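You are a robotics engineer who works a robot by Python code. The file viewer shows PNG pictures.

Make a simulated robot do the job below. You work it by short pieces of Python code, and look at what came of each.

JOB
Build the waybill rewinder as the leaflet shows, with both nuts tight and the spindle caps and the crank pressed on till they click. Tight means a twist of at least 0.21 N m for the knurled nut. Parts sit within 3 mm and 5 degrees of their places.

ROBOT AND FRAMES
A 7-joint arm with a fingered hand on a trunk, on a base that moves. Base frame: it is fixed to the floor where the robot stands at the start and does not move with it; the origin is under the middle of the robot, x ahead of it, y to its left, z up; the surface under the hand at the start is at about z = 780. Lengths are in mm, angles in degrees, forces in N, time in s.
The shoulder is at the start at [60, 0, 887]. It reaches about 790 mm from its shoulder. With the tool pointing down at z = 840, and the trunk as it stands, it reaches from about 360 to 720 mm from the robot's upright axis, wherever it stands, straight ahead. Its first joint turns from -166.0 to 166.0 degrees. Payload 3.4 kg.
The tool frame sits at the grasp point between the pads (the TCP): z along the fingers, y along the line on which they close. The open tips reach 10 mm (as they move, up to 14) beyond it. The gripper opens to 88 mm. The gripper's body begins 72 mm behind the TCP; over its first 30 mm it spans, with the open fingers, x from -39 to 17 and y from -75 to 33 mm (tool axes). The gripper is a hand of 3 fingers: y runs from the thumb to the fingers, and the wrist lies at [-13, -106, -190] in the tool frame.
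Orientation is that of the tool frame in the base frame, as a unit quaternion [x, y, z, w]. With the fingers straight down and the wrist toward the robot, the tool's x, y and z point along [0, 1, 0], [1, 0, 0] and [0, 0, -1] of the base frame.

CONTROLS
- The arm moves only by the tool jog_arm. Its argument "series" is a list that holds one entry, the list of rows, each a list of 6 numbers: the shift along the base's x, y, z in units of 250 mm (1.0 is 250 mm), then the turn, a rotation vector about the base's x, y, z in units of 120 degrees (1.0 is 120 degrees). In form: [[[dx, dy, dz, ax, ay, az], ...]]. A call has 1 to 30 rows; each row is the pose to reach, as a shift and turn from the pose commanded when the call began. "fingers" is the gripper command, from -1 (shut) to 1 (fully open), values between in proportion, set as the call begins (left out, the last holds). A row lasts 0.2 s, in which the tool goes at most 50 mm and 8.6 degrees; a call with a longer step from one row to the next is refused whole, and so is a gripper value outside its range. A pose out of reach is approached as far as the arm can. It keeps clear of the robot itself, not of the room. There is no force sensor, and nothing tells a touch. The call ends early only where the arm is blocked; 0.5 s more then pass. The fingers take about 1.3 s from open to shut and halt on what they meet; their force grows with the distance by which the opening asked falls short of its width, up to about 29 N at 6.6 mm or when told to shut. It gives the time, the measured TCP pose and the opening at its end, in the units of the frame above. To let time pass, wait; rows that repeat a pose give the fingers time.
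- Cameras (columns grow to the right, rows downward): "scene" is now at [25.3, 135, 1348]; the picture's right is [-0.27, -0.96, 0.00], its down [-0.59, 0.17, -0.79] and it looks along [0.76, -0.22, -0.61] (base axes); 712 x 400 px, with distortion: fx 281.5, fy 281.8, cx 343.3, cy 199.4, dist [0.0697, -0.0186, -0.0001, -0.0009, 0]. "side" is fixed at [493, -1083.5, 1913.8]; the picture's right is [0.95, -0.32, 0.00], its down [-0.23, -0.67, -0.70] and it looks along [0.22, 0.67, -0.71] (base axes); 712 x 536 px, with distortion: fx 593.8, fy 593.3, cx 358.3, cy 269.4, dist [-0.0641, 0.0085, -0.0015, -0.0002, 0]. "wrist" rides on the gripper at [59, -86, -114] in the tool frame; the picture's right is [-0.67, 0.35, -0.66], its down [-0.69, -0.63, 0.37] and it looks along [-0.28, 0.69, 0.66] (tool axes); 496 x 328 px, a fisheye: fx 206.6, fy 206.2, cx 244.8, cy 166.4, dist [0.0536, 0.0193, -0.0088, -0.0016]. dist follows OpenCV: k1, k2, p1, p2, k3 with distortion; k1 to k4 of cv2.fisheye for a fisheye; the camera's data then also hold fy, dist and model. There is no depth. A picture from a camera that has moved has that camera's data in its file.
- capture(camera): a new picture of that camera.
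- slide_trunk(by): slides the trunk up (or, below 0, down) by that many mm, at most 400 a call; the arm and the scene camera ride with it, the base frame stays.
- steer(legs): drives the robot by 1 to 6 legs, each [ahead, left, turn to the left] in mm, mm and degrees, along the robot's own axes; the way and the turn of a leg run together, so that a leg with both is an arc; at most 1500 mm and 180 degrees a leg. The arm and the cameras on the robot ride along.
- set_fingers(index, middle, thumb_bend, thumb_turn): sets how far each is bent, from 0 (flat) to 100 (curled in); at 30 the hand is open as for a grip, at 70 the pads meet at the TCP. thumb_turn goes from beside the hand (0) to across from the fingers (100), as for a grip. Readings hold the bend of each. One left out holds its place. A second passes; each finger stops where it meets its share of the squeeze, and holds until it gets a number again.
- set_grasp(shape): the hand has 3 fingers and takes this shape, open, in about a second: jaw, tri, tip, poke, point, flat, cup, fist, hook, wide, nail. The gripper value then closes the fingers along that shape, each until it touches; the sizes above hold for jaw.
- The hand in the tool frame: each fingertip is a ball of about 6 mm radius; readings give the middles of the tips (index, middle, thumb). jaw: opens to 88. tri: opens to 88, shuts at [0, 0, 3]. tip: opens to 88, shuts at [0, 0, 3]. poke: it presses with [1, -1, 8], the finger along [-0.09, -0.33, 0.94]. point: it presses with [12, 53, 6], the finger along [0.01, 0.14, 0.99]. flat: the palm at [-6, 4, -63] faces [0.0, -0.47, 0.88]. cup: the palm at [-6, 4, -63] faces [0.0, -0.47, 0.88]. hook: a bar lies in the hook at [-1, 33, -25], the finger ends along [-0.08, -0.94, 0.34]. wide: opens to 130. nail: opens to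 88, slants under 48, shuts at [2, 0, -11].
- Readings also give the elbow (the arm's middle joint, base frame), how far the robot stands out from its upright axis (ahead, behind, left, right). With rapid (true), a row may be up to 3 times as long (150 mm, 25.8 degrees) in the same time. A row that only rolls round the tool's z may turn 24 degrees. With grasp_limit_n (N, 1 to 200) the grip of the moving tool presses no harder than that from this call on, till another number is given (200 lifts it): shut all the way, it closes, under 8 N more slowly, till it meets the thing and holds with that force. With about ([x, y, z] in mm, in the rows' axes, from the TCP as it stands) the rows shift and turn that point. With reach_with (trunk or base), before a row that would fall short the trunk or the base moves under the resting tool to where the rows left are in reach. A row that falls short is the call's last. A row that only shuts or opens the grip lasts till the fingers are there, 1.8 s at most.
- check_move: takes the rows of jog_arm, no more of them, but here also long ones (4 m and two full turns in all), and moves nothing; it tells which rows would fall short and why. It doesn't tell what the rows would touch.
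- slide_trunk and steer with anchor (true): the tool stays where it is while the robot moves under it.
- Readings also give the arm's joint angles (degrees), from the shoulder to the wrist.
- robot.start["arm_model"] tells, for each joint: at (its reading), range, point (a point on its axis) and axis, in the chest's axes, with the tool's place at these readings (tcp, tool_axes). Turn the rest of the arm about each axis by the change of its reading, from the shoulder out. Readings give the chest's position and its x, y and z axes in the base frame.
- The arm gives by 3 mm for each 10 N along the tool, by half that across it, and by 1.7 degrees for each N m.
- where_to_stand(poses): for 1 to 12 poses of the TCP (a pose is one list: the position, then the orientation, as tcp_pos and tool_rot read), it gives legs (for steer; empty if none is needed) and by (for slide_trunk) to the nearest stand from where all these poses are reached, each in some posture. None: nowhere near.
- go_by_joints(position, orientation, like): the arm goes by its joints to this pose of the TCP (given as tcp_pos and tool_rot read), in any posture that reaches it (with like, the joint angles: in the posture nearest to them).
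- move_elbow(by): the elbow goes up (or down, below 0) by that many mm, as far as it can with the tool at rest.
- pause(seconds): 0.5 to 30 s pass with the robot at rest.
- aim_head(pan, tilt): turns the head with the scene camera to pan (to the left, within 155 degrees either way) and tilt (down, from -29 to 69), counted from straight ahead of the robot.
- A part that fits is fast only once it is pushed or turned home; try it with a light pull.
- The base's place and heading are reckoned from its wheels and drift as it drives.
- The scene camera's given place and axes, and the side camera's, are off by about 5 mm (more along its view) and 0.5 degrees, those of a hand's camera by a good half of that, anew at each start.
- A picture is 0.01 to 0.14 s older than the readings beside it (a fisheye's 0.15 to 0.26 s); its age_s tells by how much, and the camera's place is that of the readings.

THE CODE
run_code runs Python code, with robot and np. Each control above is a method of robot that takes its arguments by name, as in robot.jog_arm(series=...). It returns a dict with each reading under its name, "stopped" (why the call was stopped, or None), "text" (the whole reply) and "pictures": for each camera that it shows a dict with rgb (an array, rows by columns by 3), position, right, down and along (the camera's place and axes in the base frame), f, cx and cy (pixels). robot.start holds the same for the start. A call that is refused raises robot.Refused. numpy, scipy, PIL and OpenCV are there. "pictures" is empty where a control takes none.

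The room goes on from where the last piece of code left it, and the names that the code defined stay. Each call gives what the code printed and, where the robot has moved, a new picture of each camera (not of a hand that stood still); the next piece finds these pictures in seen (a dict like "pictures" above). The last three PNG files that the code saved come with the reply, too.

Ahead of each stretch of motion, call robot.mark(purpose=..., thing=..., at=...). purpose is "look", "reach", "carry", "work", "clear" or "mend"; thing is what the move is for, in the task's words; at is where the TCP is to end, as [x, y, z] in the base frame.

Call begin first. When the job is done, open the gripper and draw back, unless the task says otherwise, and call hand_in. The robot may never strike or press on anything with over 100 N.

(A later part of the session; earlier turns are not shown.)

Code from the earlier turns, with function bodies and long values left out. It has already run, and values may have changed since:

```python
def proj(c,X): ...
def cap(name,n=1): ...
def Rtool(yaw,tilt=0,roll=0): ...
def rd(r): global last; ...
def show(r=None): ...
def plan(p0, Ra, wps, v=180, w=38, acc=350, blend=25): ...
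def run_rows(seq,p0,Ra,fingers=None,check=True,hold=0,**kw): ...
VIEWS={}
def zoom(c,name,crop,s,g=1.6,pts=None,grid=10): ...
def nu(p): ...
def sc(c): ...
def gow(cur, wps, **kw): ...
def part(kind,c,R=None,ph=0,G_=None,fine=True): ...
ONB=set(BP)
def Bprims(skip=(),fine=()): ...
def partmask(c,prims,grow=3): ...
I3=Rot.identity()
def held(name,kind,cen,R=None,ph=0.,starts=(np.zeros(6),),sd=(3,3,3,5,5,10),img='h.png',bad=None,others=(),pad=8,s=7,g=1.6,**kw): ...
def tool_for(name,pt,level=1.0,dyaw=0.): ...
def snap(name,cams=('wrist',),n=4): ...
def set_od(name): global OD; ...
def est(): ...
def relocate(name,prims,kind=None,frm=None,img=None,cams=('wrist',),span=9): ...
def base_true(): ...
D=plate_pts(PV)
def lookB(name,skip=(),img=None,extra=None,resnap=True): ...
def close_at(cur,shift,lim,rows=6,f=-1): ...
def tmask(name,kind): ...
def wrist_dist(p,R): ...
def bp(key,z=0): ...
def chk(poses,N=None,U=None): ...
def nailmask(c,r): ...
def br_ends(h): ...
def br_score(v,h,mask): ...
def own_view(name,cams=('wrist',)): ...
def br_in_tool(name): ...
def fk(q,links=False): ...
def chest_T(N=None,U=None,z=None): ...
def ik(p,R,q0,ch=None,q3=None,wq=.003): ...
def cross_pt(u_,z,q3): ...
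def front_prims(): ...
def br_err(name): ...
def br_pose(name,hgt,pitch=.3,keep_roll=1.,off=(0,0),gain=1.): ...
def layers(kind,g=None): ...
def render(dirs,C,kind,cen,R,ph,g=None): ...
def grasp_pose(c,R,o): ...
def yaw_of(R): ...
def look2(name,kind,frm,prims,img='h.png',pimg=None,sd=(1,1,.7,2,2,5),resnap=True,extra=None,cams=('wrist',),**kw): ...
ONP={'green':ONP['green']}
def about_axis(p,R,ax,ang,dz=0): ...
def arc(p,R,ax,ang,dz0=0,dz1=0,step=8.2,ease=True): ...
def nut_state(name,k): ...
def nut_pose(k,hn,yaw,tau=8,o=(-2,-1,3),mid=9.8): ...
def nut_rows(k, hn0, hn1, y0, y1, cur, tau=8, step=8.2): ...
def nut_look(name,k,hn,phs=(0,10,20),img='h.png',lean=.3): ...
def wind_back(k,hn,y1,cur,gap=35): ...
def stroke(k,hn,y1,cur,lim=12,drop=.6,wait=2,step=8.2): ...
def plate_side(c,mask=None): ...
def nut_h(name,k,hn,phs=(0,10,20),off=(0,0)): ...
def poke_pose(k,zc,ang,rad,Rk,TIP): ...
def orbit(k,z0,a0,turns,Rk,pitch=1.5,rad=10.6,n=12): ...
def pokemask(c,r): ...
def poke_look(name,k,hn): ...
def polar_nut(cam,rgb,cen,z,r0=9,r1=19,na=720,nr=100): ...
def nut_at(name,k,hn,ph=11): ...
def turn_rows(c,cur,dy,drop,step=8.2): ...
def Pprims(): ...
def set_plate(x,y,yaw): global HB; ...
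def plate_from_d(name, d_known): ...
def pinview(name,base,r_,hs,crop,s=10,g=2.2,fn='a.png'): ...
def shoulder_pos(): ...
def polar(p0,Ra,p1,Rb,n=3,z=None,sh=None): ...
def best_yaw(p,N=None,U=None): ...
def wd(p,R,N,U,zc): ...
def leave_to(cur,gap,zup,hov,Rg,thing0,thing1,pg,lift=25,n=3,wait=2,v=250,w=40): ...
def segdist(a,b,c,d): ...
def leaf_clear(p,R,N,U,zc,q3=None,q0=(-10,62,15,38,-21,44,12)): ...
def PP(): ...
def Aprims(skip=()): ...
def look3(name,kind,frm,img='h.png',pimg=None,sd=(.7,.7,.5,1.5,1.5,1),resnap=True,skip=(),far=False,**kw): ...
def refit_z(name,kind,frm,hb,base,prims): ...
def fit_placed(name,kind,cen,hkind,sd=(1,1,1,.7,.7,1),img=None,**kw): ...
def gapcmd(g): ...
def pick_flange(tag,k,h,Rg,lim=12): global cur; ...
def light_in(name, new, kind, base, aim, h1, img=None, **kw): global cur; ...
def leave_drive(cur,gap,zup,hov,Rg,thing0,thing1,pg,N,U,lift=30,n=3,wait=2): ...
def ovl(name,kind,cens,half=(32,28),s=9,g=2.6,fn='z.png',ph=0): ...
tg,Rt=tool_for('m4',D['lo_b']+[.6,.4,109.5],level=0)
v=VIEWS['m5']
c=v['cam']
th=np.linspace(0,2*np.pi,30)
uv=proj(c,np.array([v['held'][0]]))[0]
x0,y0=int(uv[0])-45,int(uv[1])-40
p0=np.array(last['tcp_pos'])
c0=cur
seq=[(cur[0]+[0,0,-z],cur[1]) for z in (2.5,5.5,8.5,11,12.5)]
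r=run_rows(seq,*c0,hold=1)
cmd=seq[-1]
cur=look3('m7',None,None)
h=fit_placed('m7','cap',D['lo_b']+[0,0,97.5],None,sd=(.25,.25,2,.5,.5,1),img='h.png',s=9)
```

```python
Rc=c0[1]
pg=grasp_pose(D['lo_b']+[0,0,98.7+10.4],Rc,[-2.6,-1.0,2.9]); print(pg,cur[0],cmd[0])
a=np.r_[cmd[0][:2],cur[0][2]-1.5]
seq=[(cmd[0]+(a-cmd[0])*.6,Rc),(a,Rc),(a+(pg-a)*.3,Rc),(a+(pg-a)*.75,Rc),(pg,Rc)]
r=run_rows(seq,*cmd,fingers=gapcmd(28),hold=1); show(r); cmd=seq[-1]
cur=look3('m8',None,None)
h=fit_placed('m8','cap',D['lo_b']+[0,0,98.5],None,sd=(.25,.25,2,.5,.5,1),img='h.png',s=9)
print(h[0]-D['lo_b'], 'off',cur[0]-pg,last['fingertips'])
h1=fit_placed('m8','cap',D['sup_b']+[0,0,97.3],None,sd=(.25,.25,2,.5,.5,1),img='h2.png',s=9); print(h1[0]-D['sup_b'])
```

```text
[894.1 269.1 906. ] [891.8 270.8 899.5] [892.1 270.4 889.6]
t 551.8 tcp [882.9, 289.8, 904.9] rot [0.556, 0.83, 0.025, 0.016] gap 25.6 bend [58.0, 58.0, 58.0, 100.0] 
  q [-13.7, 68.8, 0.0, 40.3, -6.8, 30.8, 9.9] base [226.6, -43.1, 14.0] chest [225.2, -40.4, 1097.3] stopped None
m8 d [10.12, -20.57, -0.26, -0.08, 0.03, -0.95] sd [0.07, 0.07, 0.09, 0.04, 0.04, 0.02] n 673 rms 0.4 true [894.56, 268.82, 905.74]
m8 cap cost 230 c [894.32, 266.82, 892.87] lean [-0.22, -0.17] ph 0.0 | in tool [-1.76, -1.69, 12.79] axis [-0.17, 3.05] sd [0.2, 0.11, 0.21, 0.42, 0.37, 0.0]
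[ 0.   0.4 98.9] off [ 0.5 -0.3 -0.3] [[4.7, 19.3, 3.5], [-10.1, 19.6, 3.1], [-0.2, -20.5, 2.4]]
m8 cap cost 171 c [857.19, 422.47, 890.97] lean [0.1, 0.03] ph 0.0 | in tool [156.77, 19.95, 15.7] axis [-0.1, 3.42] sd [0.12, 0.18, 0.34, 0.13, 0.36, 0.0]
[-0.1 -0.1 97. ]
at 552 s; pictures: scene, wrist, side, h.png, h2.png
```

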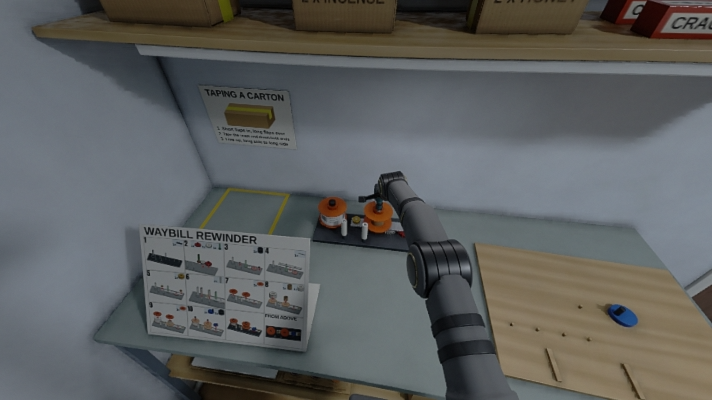

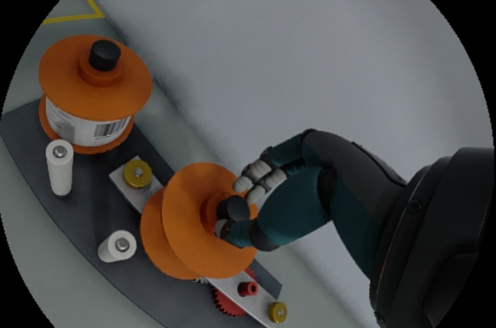

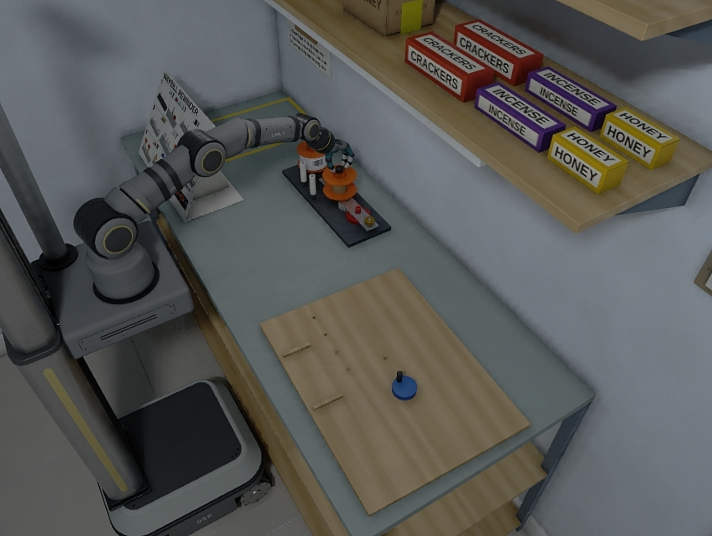

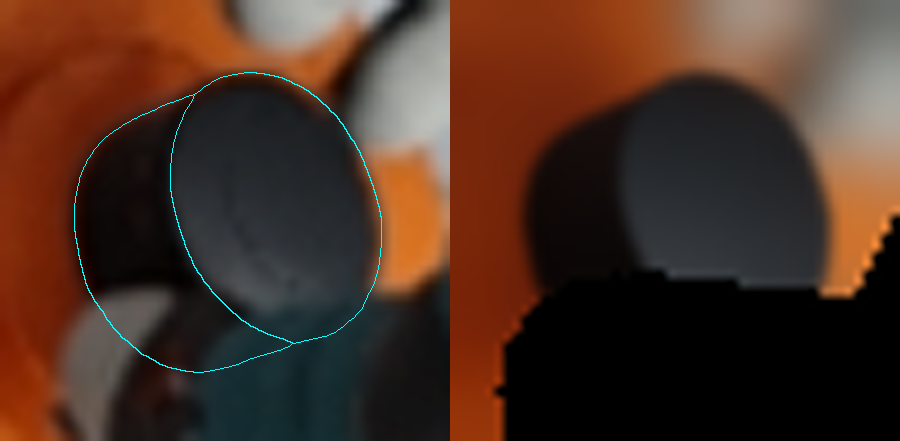

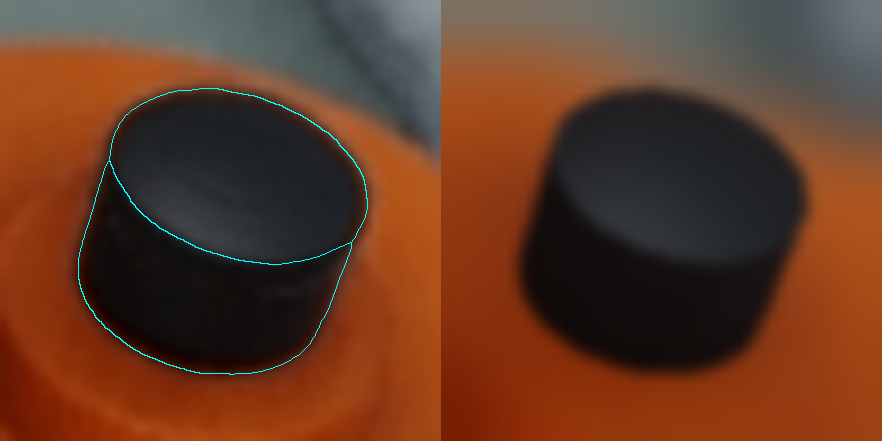

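```python
sh=np.array([-.3,.4,1.0])
r=close_at(cur,sh,24,rows=4); cmd=(cmd[0]+sh,cmd[1])
cg=look3('m9',None,None)
h=fit_placed('m9','cap',D['lo_b']+[0,0,99.5],None,sd=(.25,.25,2,.5,.5,1),s=9); print(h[0]-D['lo_b'],cg[0]-cmd[0])
p0=np.array(last['tcp_pos'])
seq=[(cmd[0]+[0,0,-z],cmd[1]) for z in (3,6.5,10,13,14.5)]
r=run_rows(seq,*cmd,hold=1); show(r); cmd=seq[-1]; print(np.array(r['tcp_pos'])-p0)
cur=look3('m10',None,None)
h=fit_placed('m10','cap',D['lo_b']+[0,0,97.5],None,sd=(.25,.25,2,.5,.5,1),img='h.png',s=9); print(h[0]-D['lo_b'],'short',cur[0]-seq[-1][0],last['fingertips'],'TCP h',cur[0][2]-D['lo_b'][2])
ovl('m10','cap',[D['lo_b']+[0,0,97.3],D['lo_b']+[0,0,96]])
```

```text
t 553.2 gap 14.3 tips [[4.5, 10.0, 3.2], [-8.8, 12.6, 4.3], [1.5, -15.9, 3.1]] None
m9 d [10.43, -19.77, -1.07, -0.09, 0.02, -0.97] sd [0.07, 0.07, 0.1, 0.04, 0.04, 0.02] n 677 rms 0.36 true [894.02, 269.91, 906.59]
m9 cap cost 275 c [894.26, 266.39, 892.89] lean [0.23, -0.08] ph 0.0 | in tool [-3.34, -1.84, 13.62] axis [-0.27, 3.54] sd [0.23, 0.13, 0.27, 0.46, 0.44, 0.0]
[-0.   0.  98.9] [ 0.2  0.4 -0.4]
t 555.0 tcp [885.6, 295.4, 897.5] rot [0.555, 0.831, 0.029, 0.019] gap 9.7 bend [71.0, 68.0, 68.0, 97.0] 
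  q [-14.0, 70.4, 0.0, 39.1, -6.8, 29.8, 10.2] base [226.8, -42.9, 14.0] chest [226.9, -38.7, 1096.2] stopped None
[ 2.2  4.7 -8.7]
m10 d [10.4, -20.0, -0.67, -0.05, 0.03, -1.03] sd [0.06, 0.06, 0.09, 0.04, 0.04, 0.02] n 638 rms 0.38 true [895.71, 276.02, 896.98]
m10 cap cost 151 c [894.21, 266.4, 890.51] lean [0.12, 0.12] ph 0.0 | in tool [-8.42, -5.34, 6.1] axis [0.18, 4.13] sd [0.21, 0.11, 0.28, 0.44, 0.47, 0.0]
[-0.1  0.  96.6] short [1.9 6.5 4.5] [[5.3, 6.1, 1.8], [-8.3, 8.8, 1.9], [9.1, 1.5, -2.6]] TCP h 103.04034847677576
at 555 s; pictures: scene, wrist, side, h.png, z.png
```

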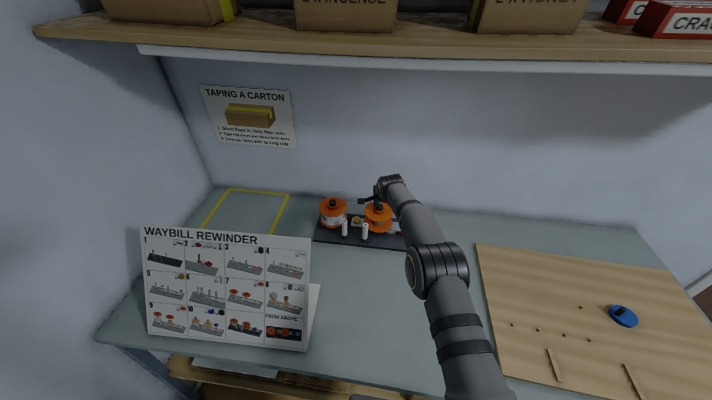

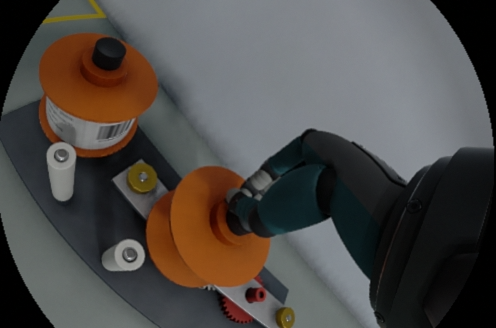

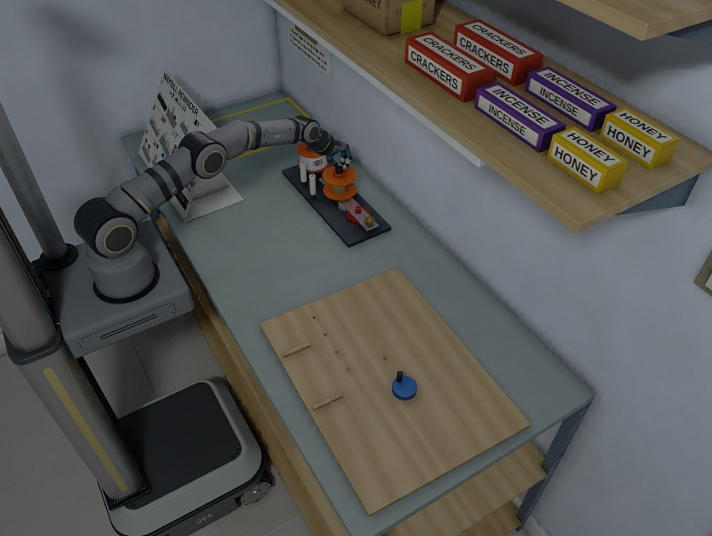

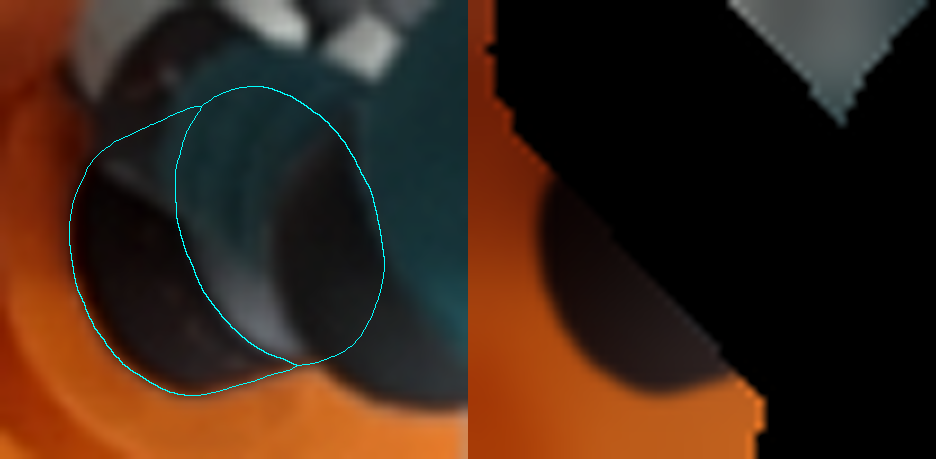

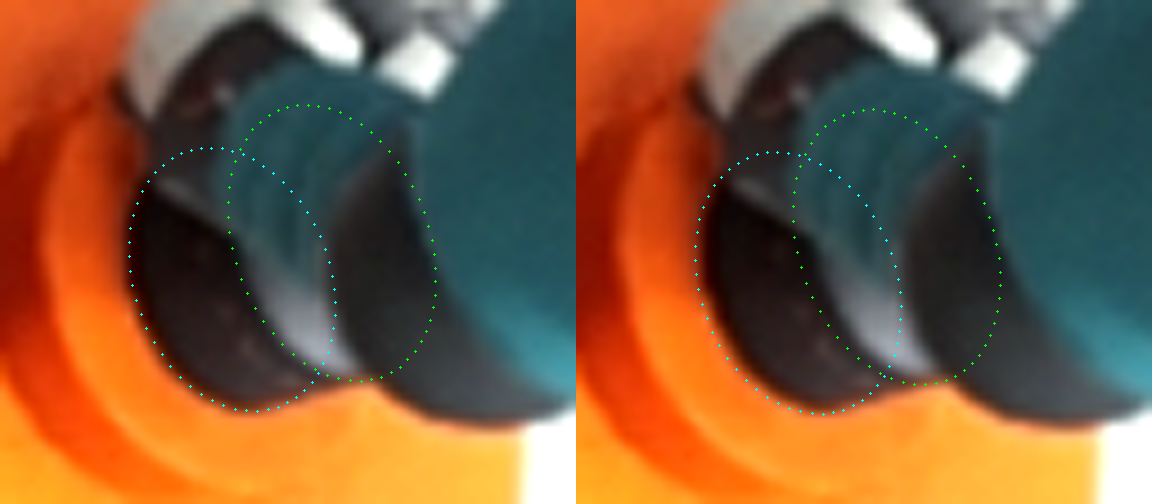

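```python
robot.mark(purpose='mend',thing='second spindle cap',at=[float(x) for x in pg])
pg=grasp_pose(D['lo_b']+[0,0,97+8.6],Rc,[-2.4,-1.0,2.9]); print(pg)
a=cur[0]+Rc.apply([.5,0,0])+[0,0,1]
seq=[(a,Rc)]*3+[(a+[0,0,1.5],Rc),(a+(pg-a)*.5+[0,0,1],Rc),(pg,Rc)]
r=run_rows(seq,*cmd,fingers=gapcmd(33),hold=1); show(r); cmd=seq[-1]
cur=look3('m11',None,None)
h=fit_placed('m11','cap',D['lo_b']+[0,0,97.5],None,sd=(.25,.25,2,.5,.5,1),img='h.png',s=9)
print(h[0]-D['lo_b'], 'off',cur[0]-pg,last['fingertips'])
h1=fit_placed('m11','cap',D['sup_b']+[0,0,97.3],None,sd=(.25,.25,2,.5,.5,1),s=9); print(h1[0]-D['sup_b'])
print(plate_side(sc(cap('side',8))))
```

```text
[894.2 268.9 902.5]
t 556.9 tcp [883.4, 289.9, 902.7] rot [0.557, 0.83, 0.024, 0.016] gap 35.0 bend [55.0, 55.0, 54.0, 100.0] 
  q [-13.8, 69.0, -0.1, 40.6, -6.7, 30.3, 10.0] base [226.6, -43.1, 14.0] chest [227.3, -39.8, 1095.3] stopped None
m11 d [9.47, -20.79, 0.93, -0.04, -0.06, -0.94] sd [0.07, 0.06, 0.09, 0.04, 0.04, 0.02] n 680 rms 0.39 true [893.78, 269.05, 901.82]
m11 cap cost 203 c [894.27, 266.75, 891.13] lean [-0.18, -0.12] ph 0.0 | in tool [-2.3, -1.01, 10.66] axis [-0.14, 3.19] sd [0.21, 0.1, 0.21, 0.43, 0.34, 0.0]
[-0.   0.4 97.2] off [-0.4  0.1 -0.7] [[5.0, 22.8, 2.3], [-9.2, 22.9, 3.0], [0.5, -23.2, 2.2]]
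m11 cap cost 178 c [857.12, 422.37, 890.92] lean [0.03, 0.23] ph 0.0 | in tool [156.21, 20.67, 11.89] axis [0.12, 3.52] sd [0.11, 0.17, 0.32, 0.12, 0.37, 0.0]
[-0.2 -0.2 97. ]
({'x': 0.79, 'y': 0.18, 'w': -0.26}, 228, np.float64(0.06))
at 557 s; pictures: scene, wrist, side, h.png
```

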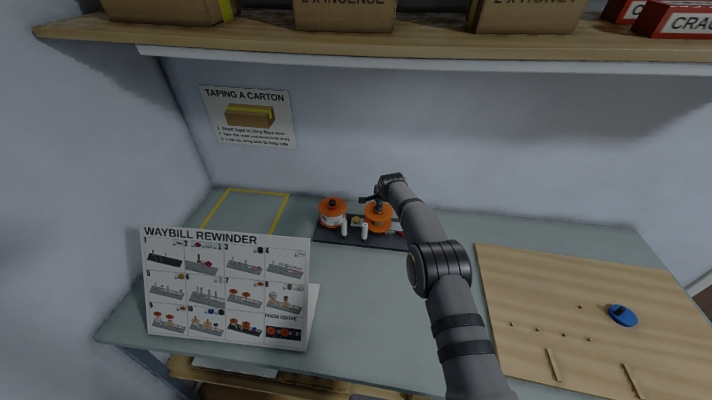

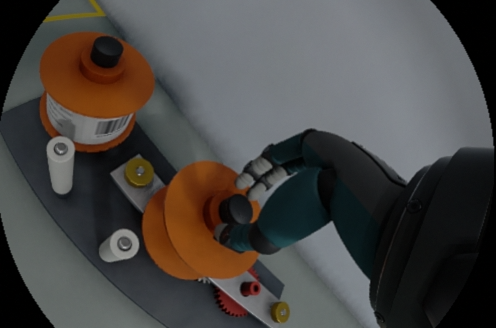

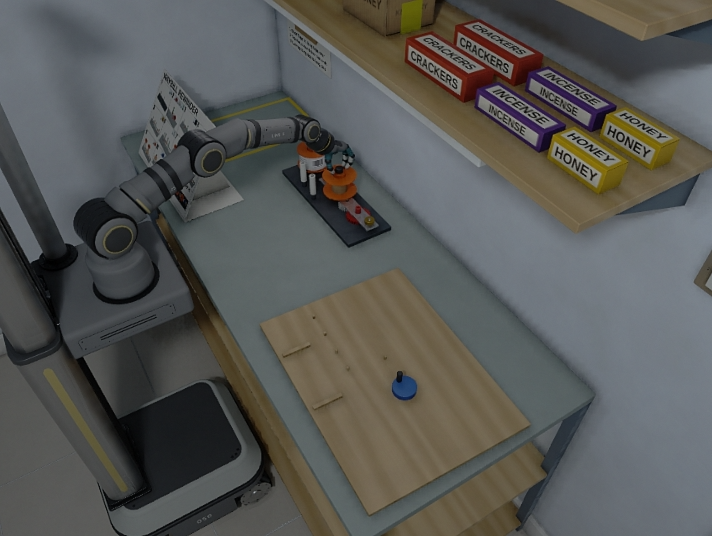

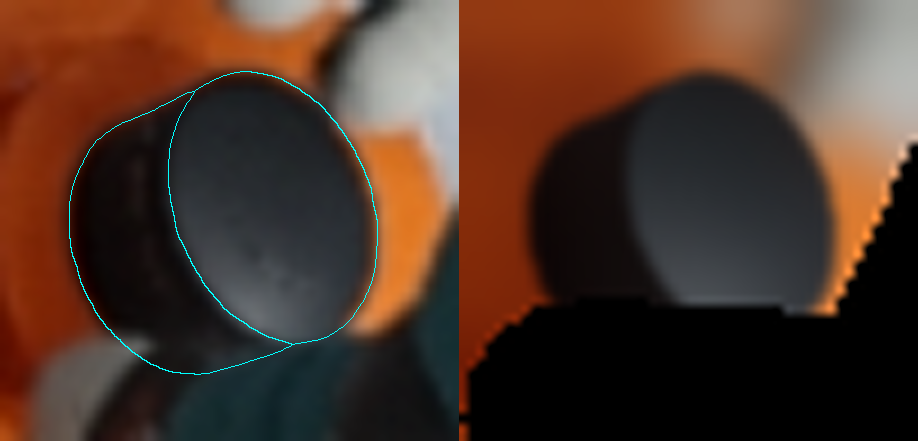

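```python
robot.mark(purpose='work',thing='second spindle cap',at=[float(x) for x in pg+[0,0,3]])
r=close_at(cur,[0,0,0],8,rows=5)
p0=np.array(last['tcp_pos'])
seq=[(cmd[0]+[0,0,z],cmd[1]) for z in (1.5,3.2,4)]
r=run_rows(seq,*cmd,hold=1); show(r); cmd=seq[-1]; print(np.array(r['tcp_pos'])-p0,last['fingertips'])
cur=look3('m12',None,None)
h=fit_placed('m12','cap',D['lo_b']+[0,0,98],None,sd=(.25,.25,2,.5,.5,1),img='h.png',s=9); print(h[0]-D['lo_b'],'short',cur[0]-seq[-1][0],'TCP h',cur[0][2]-D['lo_b'][2])
```

```text
t 558.7 gap 18.4 tips [[4.7, 12.7, 2.4], [-9.0, 12.8, 4.9], [0.3, -17.3, 2.2]] None
t 559.8 tcp [884.2, 290.5, 903.7] rot [0.557, 0.83, 0.025, 0.015] gap 17.2 bend [65.0, 63.0, 60.0, 100.0] 
  q [-13.8, 68.9, 0.0, 40.4, -6.7, 30.6, 10.0] base [226.5, -43.1, 14.0] chest [226.4, -38.7, 1095.9] stopped None
[0.  0.3 3.1] [[4.8, 12.4, 2.7], [-9.0, 12.8, 4.9], [0.3, -17.3, 2.2]]
m12 d [10.13, -20.79, -1.89, -0.17, -0.02, -0.98] sd [0.06, 0.06, 0.09, 0.03, 0.04, 0.02] n 693 rms 0.42 true [894.26, 269.2, 902.97]
m12 cap cost 264 c [894.28, 266.59, 890.99] lean [-0.04, 0.08] ph 0.0 | in tool [-2.42, -1.63, 11.91] axis [-0.0, 3.37] sd [0.22, 0.11, 0.22, 0.43, 0.43, 0.0]
[ 0.   0.2 97. ] short [ 0.1  0.3 -3.5] TCP h 109.02382495469601
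at 560 s; pictures: scene, wrist, side, h.png
```

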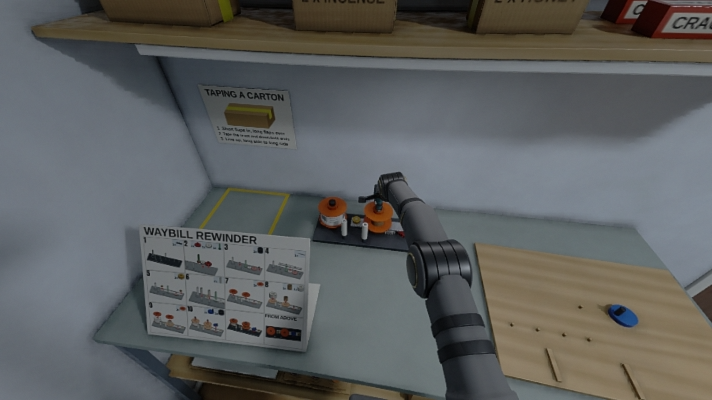

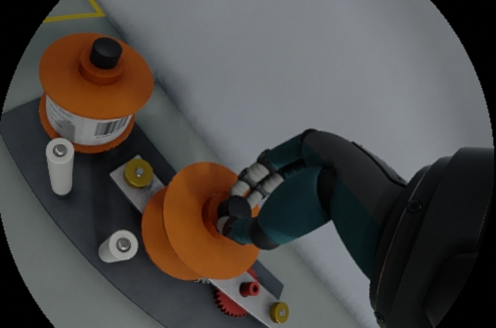

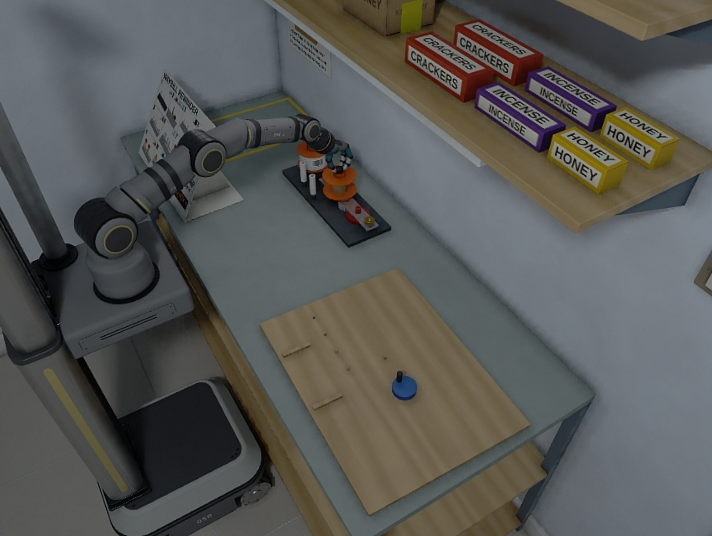

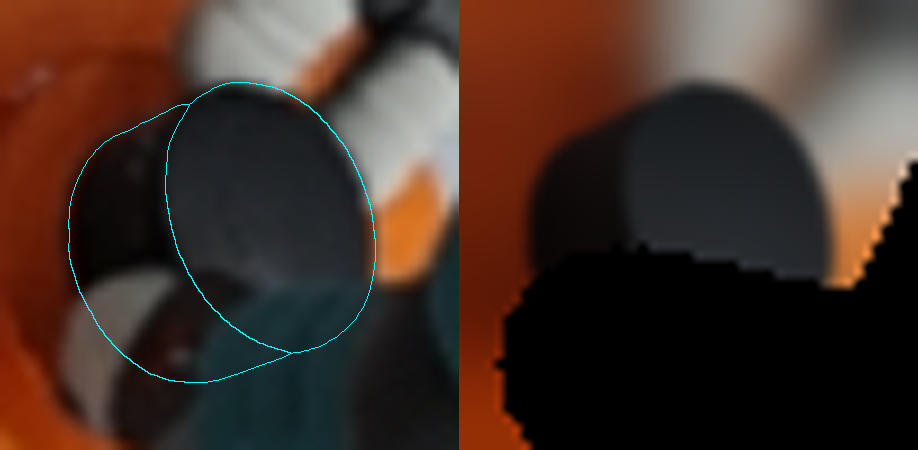

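```python
ONP['cap1']=(D['lo_b']+[0,0,97.1],I3,0.)
b,hh=base_true(); print(nu(b),hh)
for yw in (-41,-30,-25,-22,-18):
  for tl in (1,2):
    Rg=Rtool(yw,tl); pg=grasp_pose(bp('crank',8.2),Rg,[-1.5,-1.3,2.9])
    kn=Rg.inv().apply([19*np.cos(np.radians(107)),19*np.sin(np.radians(107)),0])
    print(yw,tl,round(wrist_dist(pg,Rg)),kn)
```

```text
[214.6 -98.6  -1.9] 12.949393746194042
-41 1 564 [ 10.1 -16.1  -0.3]
-41 2 561 [ 10.1 -16.1  -0.6]
-30 1 566 [ 13.  -13.9  -0.2]
-30 2 563 [ 13.  -13.9  -0.5]
-25 1 569 [ 14.1 -12.7  -0.2]
-25 2 566 [ 14.1 -12.7  -0.4]
-22 1 571 [ 14.8 -12.   -0.2]
-22 2 568 [ 14.8 -11.9  -0.4]
-18 1 574 [ 15.6 -10.9  -0.2]
-18 2 572 [ 15.6 -10.9  -0.4]
at 560 s; pictures: none, as the robot has not moved
```

```python
Rg=Rtool(-23,2.5); pg=grasp_pose(bp('crank',8.2),Rg,[-1.5,-1.3,2.9]); hov=pg+[0,0,60]
print(chk([(cur[0]+[0,0,30],cur[1]),(hov,Rg),(pg+[3,-3,-3],Rg)]))
zup=932
up=np.r_[cur[0][:2],zup]
st=(cur[0]+[0,0,1],cmd[1])
seq=[st]+plan(st[0],st[1],[(st[0]+[0,0,10],None,80),(up,None,170),(up+[0,0,8],None)]+polar(up+[0,0,10],cur[1],hov+[0,0,30],Rg,3)+[(hov,Rg)],v=250,w=40,blend=30)
for p,R in seq: print(nu(p),round(yaw_of(R)),round(wrist_dist(p,R)))
```

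```text
every row is in reach
fingertips at the last pose, as now bent (base frame): [[834.0, -404.0, 802.0], [830.0, -418.0, 801.0], [805.0, -398.0, 802.0]]
[931.6  66.  904. ] 21 560
[931.6  66.  910.9] 21 560
[931.6  66.  931.2] 21 560
[934.   39.4 938.6] 20 557
[938.2  -7.5 936. ] 17 553
[942.7 -57.1 933.3] 14 553
[ 946.3 -106.8  930.6] 11 556
[ 940.8 -156.2  927.5] 8 553
[ 931.8 -205.2  924.2] 5 551
[ 922.8 -254.2  920.9] 2 552
[ 910.7 -302.4  917.7] -1 554
[ 889.9 -347.6  914.4] -4 551
[ 868.  -392.4  911.1] -7 550
[ 846.1 -437.1  907.8] -10 553
[ 818.7 -478.   900.5] -13 553
[ 786.4 -514.3  889.2] -16 550
[ 755.6 -548.9  878.5] -19 551
[ 733.  -574.3  870.6] -21 554
[ 719.5 -589.5  865.9] -23 557
[ 714.9 -594.6  864.3] -23 558
at 560 s; pictures: scene, wrist, side
```

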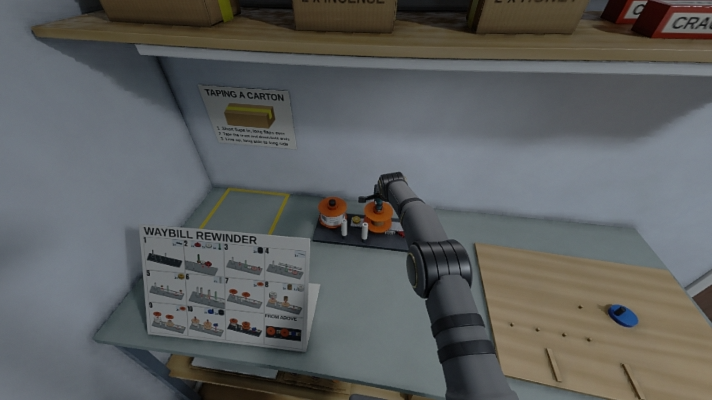

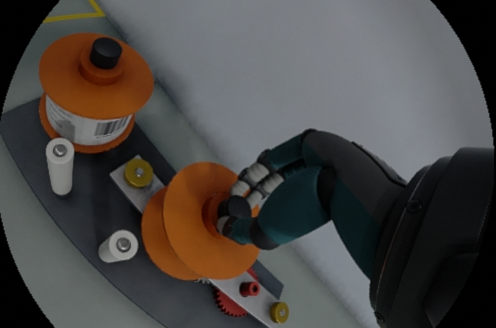

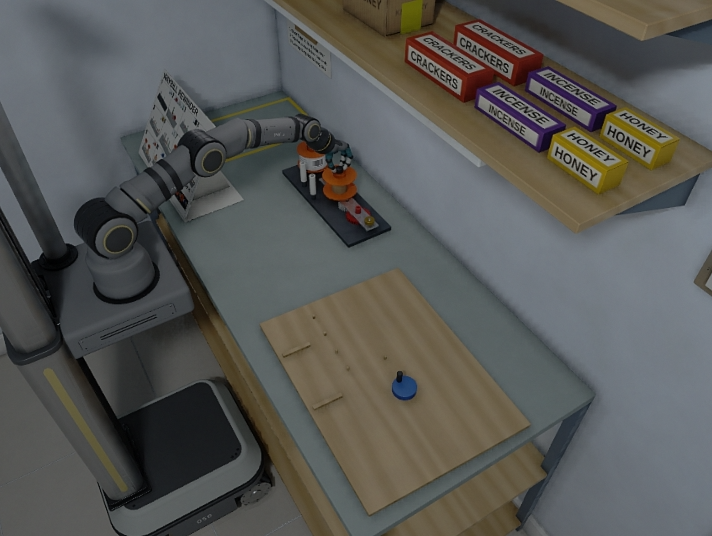

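```python
robot.mark(purpose='clear',thing='second spindle cap',at=[float(x) for x in up])
robot.mark(purpose='reach',thing='crank',at=[float(x) for x in pg])
r=run_rows([st]+seq,*cmd,fingers=gapcmd(74),hold=1,grasp_limit_n=18); show(r)
cur=relocate('c1',Bprims(),span=12,img='b.png')
print(cur[0]-hov,yaw_of(cur[1]))
h=held('c1','crank',bp('crank'),I3,107.1,sd=(2,2,.3,.5,.5,5),bad=tmask('c1','crank'),img='h.png',s=5)
print(h[0]-bp('crank'),h[2],last['fingertips'])
```

```text
t 565.2 tcp [818.1, -400.7, 864.5] rot [0.827, 0.562, 0.013, 0.015] gap 75.7 bend [36.0, 37.0, 36.0, 98.0] 
  q [58.4, 68.2, 11.8, 49.9, 6.9, 25.4, -27.1] base [226.6, -43.1, 14.0] chest [227.5, -41.1, 1095.6] stopped None
c1 d [-2.9, -19.11, 0.65, -0.31, 0.12, -1.65] sd [0.15, 0.21, 0.38, 0.12, 0.11, 0.22] n 137 rms 0.15 true [814.9, -420.25, 864.36]
  drift [-1.17, 0.44, 2.54, -0.36, 0.12, -0.66]
  base [219.6 -94.4] 12.28
[-13.3   2.6   0.1] -23.48296251125833
c1 crank cost 476 c [826.55, -423.52, 792.58] lean [0.49, -0.29] ph 107.1 | in tool [1.67, 8.87, 72.24] axis [-0.1, 3.05] sd [0.16, 0.19, 0.17, 0.18, 0.14, 5.0]
[ 0.1  0.2 -0.6] 107.1 [[5.0, 42.5, 3.9], [-9.7, 42.5, 4.1], [0.2, -43.9, 2.9]]
at 565 s; pictures: scene, wrist, side, b.png, h.png
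```

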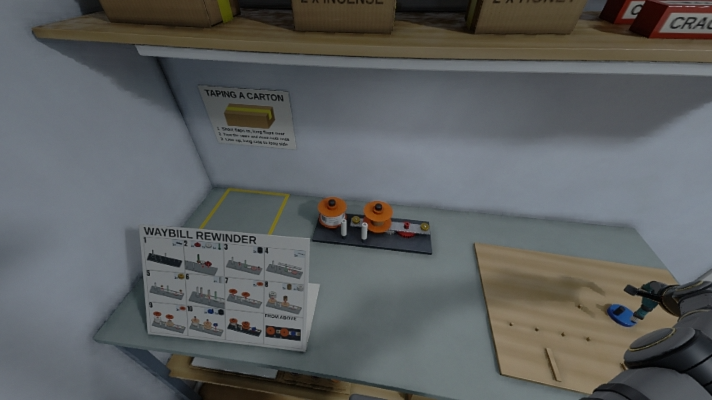

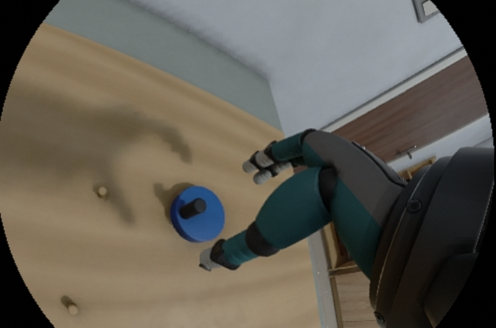

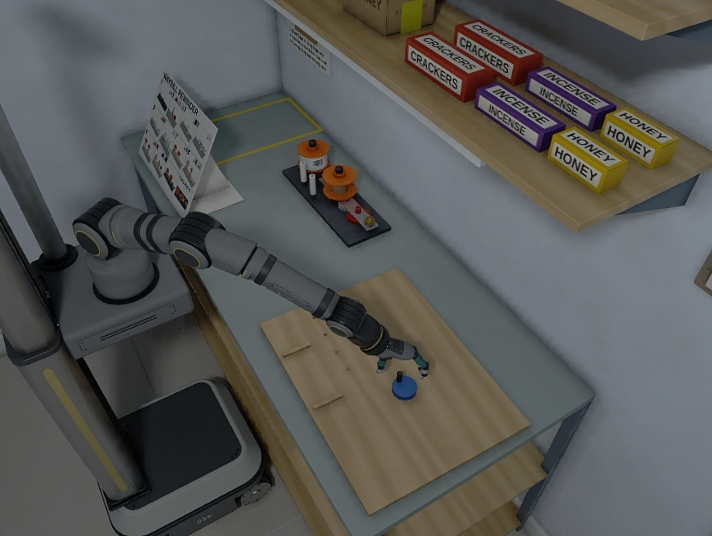

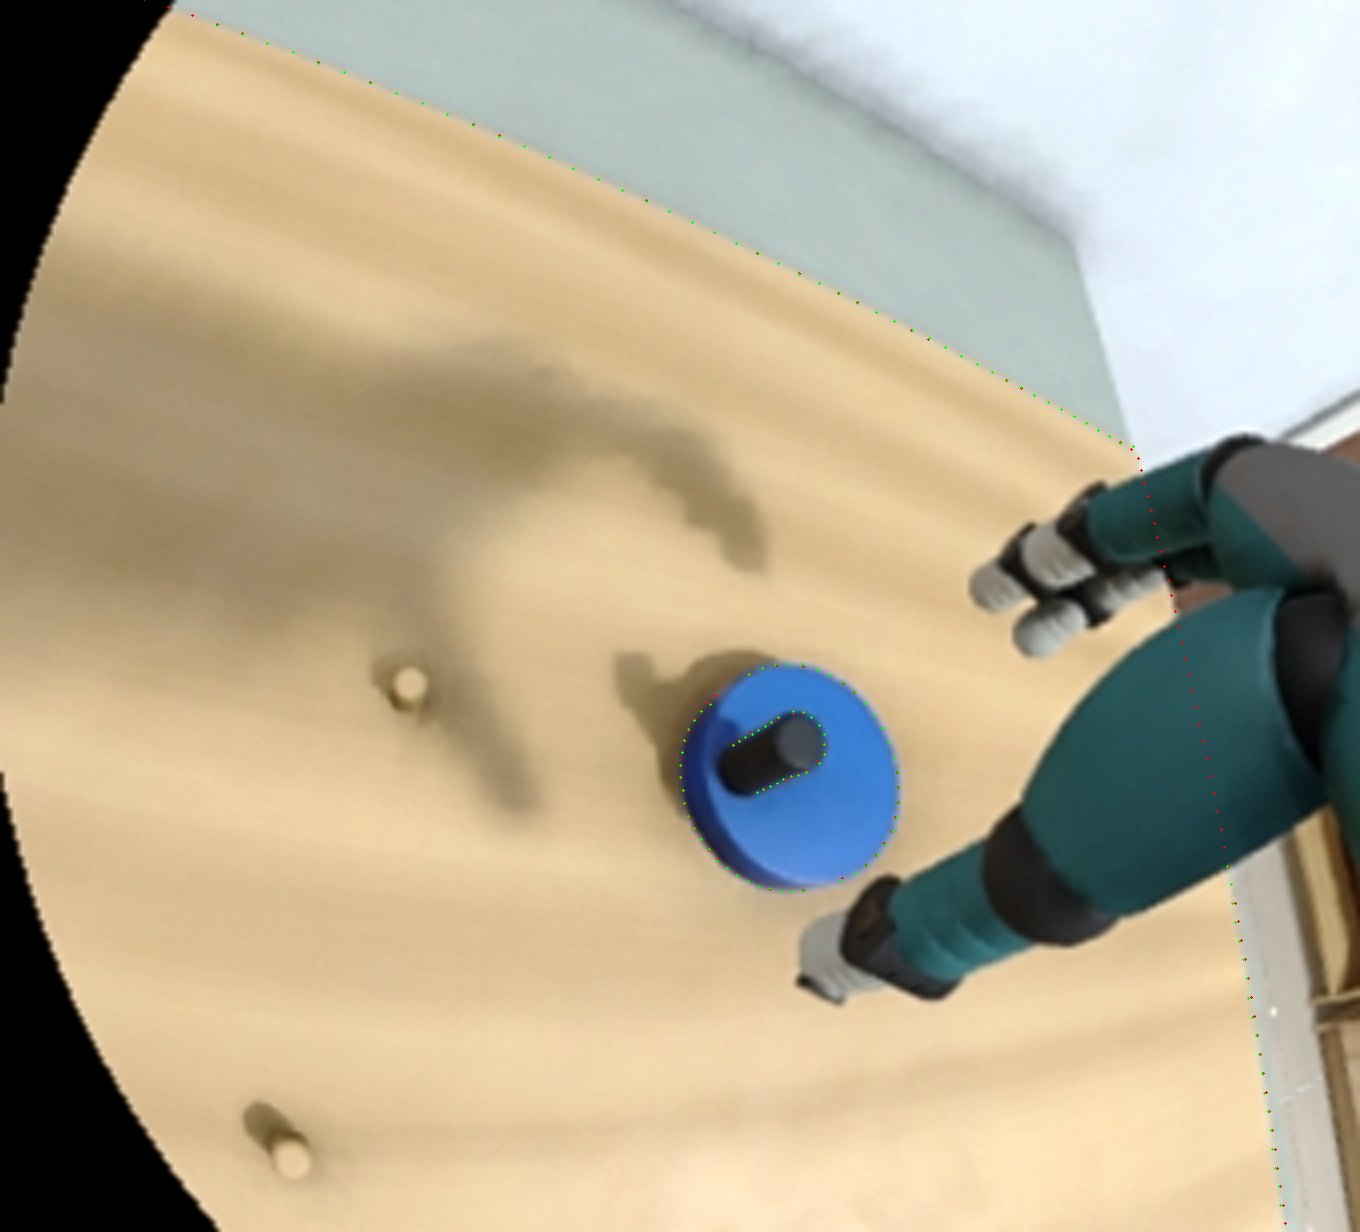

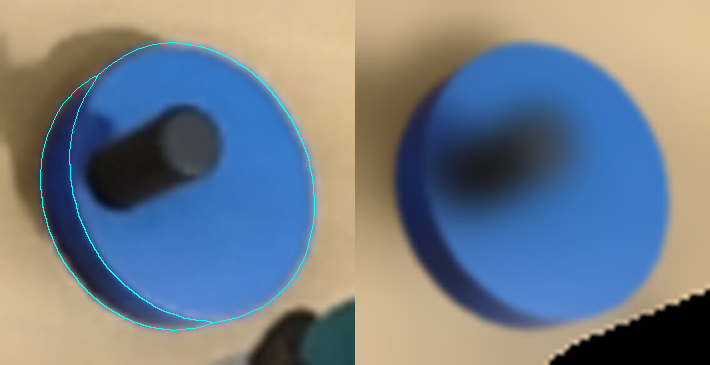

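```python
print(chk([(pg+[0,0,20],Rg),(pg+[2,-1,-3],Rg)]))
r=gow(cur,[(pg+[0,0,30],Rg),(pg+[0,0,1],Rg,60)],v=120,hold=1,blend=15)
cur=lookB('c2')
h=held('c2','crank',bp('crank'),I3,107.1,sd=(2,2,.5,.5,.5,5),bad=tmask('c2','crank'),img='h.png',s=5)
print(cur[0]-pg, h[0]-bp('crank'), VIEWS['c2']['inhand'][0], last['fingertips'])
```

```text
every row is in reach
fingertips at the last pose, as now bent (base frame): [[875.0, -416.0, 799.0], [869.0, -430.0, 799.0], [792.0, -389.0, 796.0]]
rows 6 t 566.7 tcp [830.8, -403.6, 804.6] moved-asked [-0.6 -0.3 -0.8] gap 75.7 q [56.0, 83.2, 11.4, 32.8, 6.6, 27.5, -27.5]
c2 d [-3.8, -18.03, 2.43, -0.17, 0.07, -1.59] sd [0.16, 0.19, 0.24, 0.07, 0.07, 0.19] n 110 rms 0.11 true [827.66, -423.26, 808.47]
c2 crank cost 925 c [826.31, -423.81, 792.75] lean [0.6, -0.23] ph 107.1 | in tool [-1.07, -1.66, 15.66] axis [0.13, 2.98] sd [0.13, 0.14, 0.22, 0.28, 0.28, 5.0]
[-0.5 -0.4  4.2] [-0.2 -0.1 -0.4] [-1.1 -1.7 15.7] [[5.0, 42.5, 3.9], [-9.7, 42.5, 4.1], [0.2, -43.9, 2.9]]
at 567 s; pictures: scene, wrist, side, h.png
```

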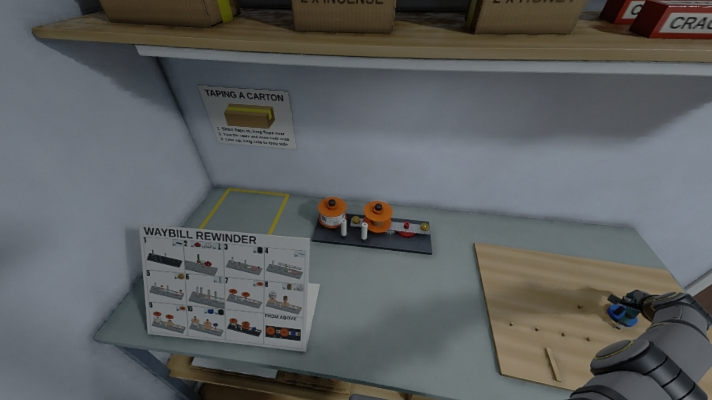

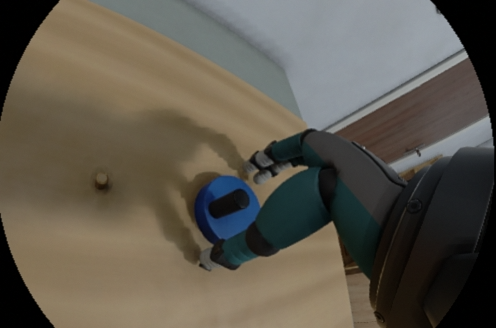

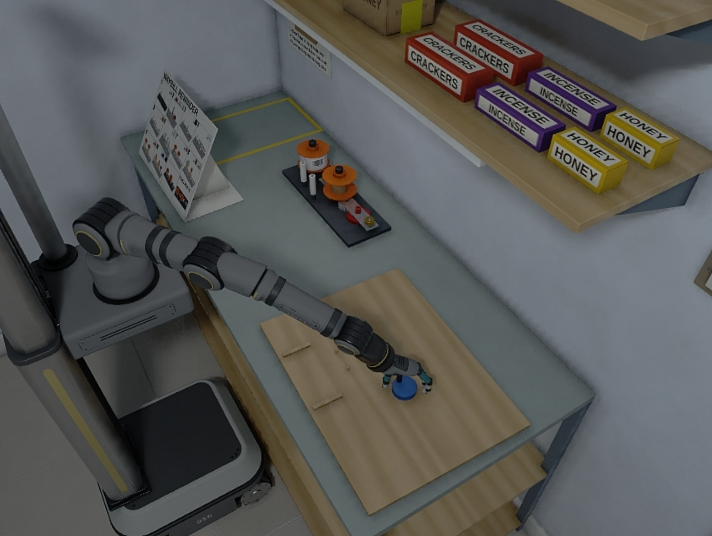

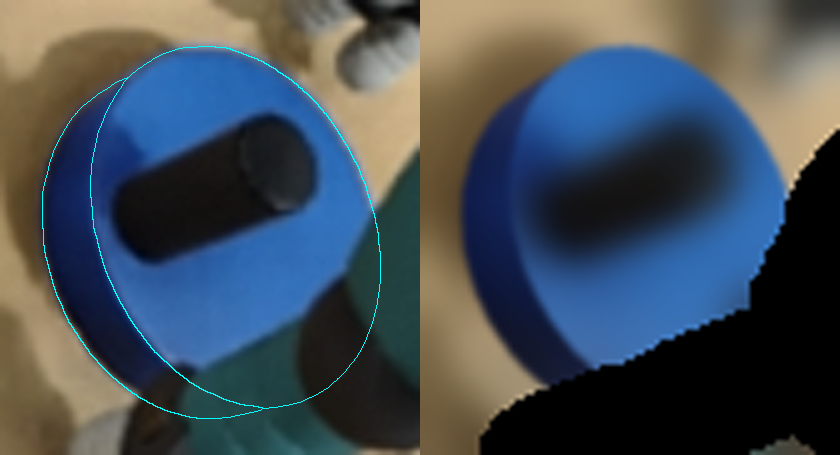

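```python
r=close_at(cur,[.2,.3,-3.2],18,rows=6)
snap('c3'); v=VIEWS['c3']
cur=lookB('c3',skip=('crank',),resnap=False,extra=partmask(VIEWS['c2']['cam'],part('crank',*VIEWS['c2']['held']),8))
h=held('c3','crank',bp('crank',.5),I3,107.1,sd=(1.5,1.5,1.2,1.5,1.5,5),bad=tmask('c3','crank'),img='h.png',s=5)
print(cur[0]-pg, h[0]-bp('crank'), VIEWS['c3']['inhand'][0], last['fingertips'])
```

```text
t 568.4 gap 51.2 tips [[5.3, 29.3, 2.8], [-8.9, 30.7, 3.0], [0.1, -35.3, 2.0]] None
c3 d [-5.66, -18.19, 1.42, 0.03, -0.01, -1.56] sd [1.96, 1.91, 0.82, 0.1, 0.1, 0.2] n 54 rms 0.07 true [824.14, -421.1, 804.79]
c3 crank cost 1003 c [823.22, -422.41, 794.66] lean [-0.63, 0.31] ph 107.1 | in tool [-1.6, -0.73, 10.11] axis [0.22, 1.51] sd [0.19, 0.17, 0.27, 0.35, 0.41, 5.0]
[-4.   1.7  0.5] [-3.3  1.3  1.5] [-1.6 -0.7 10.1] [[5.3, 29.3, 2.8], [-8.9, 30.7, 3.0], [0.1, -35.3, 2.0]]
at 568 s; pictures: scene, wrist, side, h.png
```

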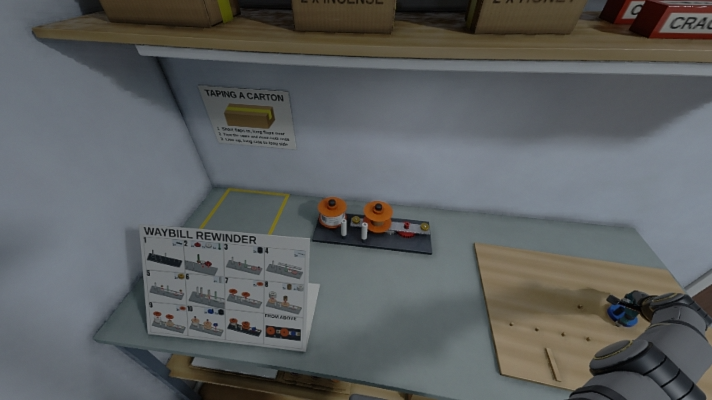

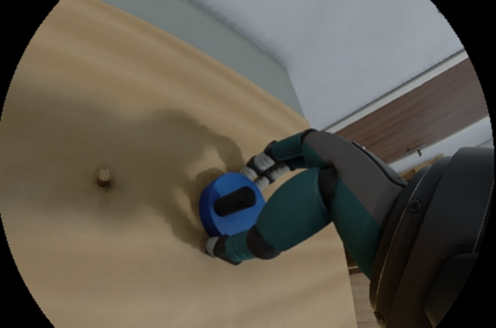

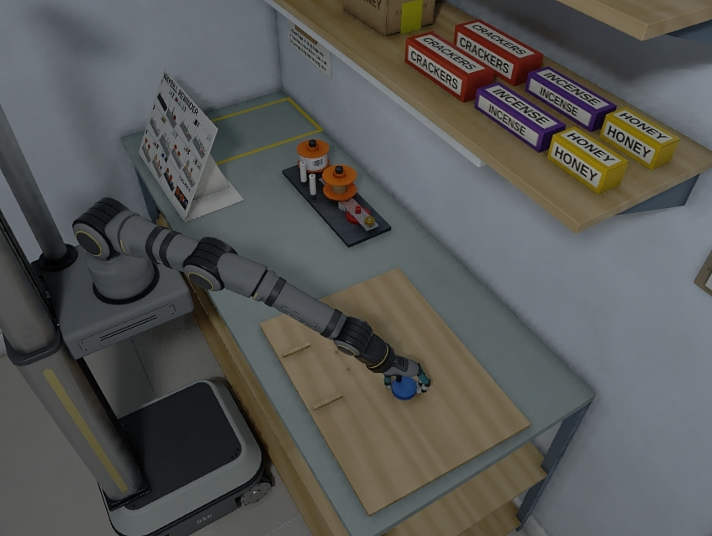

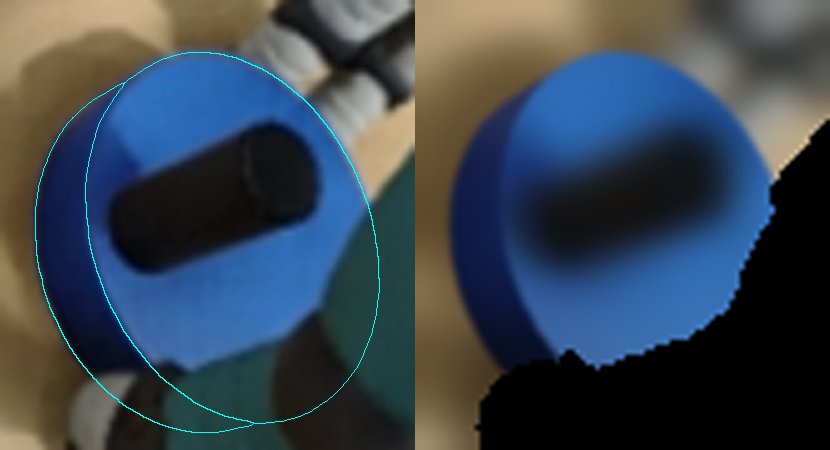

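```python
ONB.discard('crank')
set_od('m12'); cur=est()
o,Q,ph=VIEWS['c3']['inhand']
Rr=Rtool(best_yaw(D['re_b']),1.6); hv=grasp_pose(D['re_b']+[0,0,36+20],Rr,o)
up=cur[0]+[0,0,26]
seq=plan(cur[0],cur[1],[(up,None,90),(up+[0,0,20],None,200)]+polar(up+[0,0,45],cur[1],hv+[0,0,18],Rr,3)+[(hv,Rr,200)],v=250,w=40,blend=30)
for p,R in seq: print(nu(p),round(yaw_of(R)),round(wrist_dist(p,R)))
robot.mark(purpose='carry',thing='crank',at=[float(x) for x in grasp_pose(D['re_b']+[0,0,28],Rr,o)])
r=run_rows(seq,*cur,hold=1); show(r)
cur=look3('c4','crank','c3',img='h.png',pimg='p.png',far=True,s=5)
print(VIEWS['c4']['held'][0]-D['re_b'],VIEWS['c4']['inhand'][0],last['fingertips'])
```

```text
[ 716. -595.  808.] -23 566
[ 716.  -595.   825.2] -23 563
[ 718.8 -591.8  847. ] -23 560
[ 742.8 -564.6  854. ] -20 555
[ 774.3 -528.9  862.2] -18 552
[ 806.3 -492.   870.4] -15 553
[ 833.2 -450.7  873.9] -12 551
[ 856.4 -407.   874.4] -9 548
[ 879.6 -363.2  874.9] -6 550
[ 897.2 -317.   875.3] -4 549
[ 909.7 -269.1  875.8] -1 546
[ 922.1 -221.2  876.3] 2 548
[ 929.2 -179.3  874.8] 4 548
[ 930.5 -139.9  870.9] 7 546
[ 931.3 -100.6  866.6] 9 546
[932.  -66.5 863. ] 11 548
[932.4 -46.  860.8] 12 550
[932.5 -39.2 860.1] 12 551
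t 573.3 tcp [920.7, 185.8, 861.9] rot [0.619, 0.785, 0.016, 0.011] gap 44.9 bend [50.0, 50.0, 49.0, 100.0] 
  q [-5.1, 72.8, -2.4, 41.0, -2.6, 27.3, 7.6] base [226.6, -43.1, 14.0] chest [226.4, -40.7, 1095.7] stopped None
c4 d [9.92, -18.94, -0.45, -0.07, 0.25, -0.59] sd [0.09, 0.06, 0.11, 0.05, 0.06, 0.05] n 279 rms 0.51 true [930.54, 165.81, 860.4]
c4 crank cost 1129 c [930.99, 165.01, 850.55] lean [-0.92, -2.55] ph 107.1 | in tool [-0.89, -0.05, 9.85] axis [-2.25, 0.34] sd [0.25, 0.07, 0.27, 0.41, 0.3, 1.0]
[12.8 -0.1 56.6] [-0.9 -0.   9.8] [[5.1, 28.0, 2.9], [-8.7, 27.9, 3.4], [0.4, -31.0, 3.4]]
at 573 s; pictures: scene, wrist, side, p.png, h.png
```

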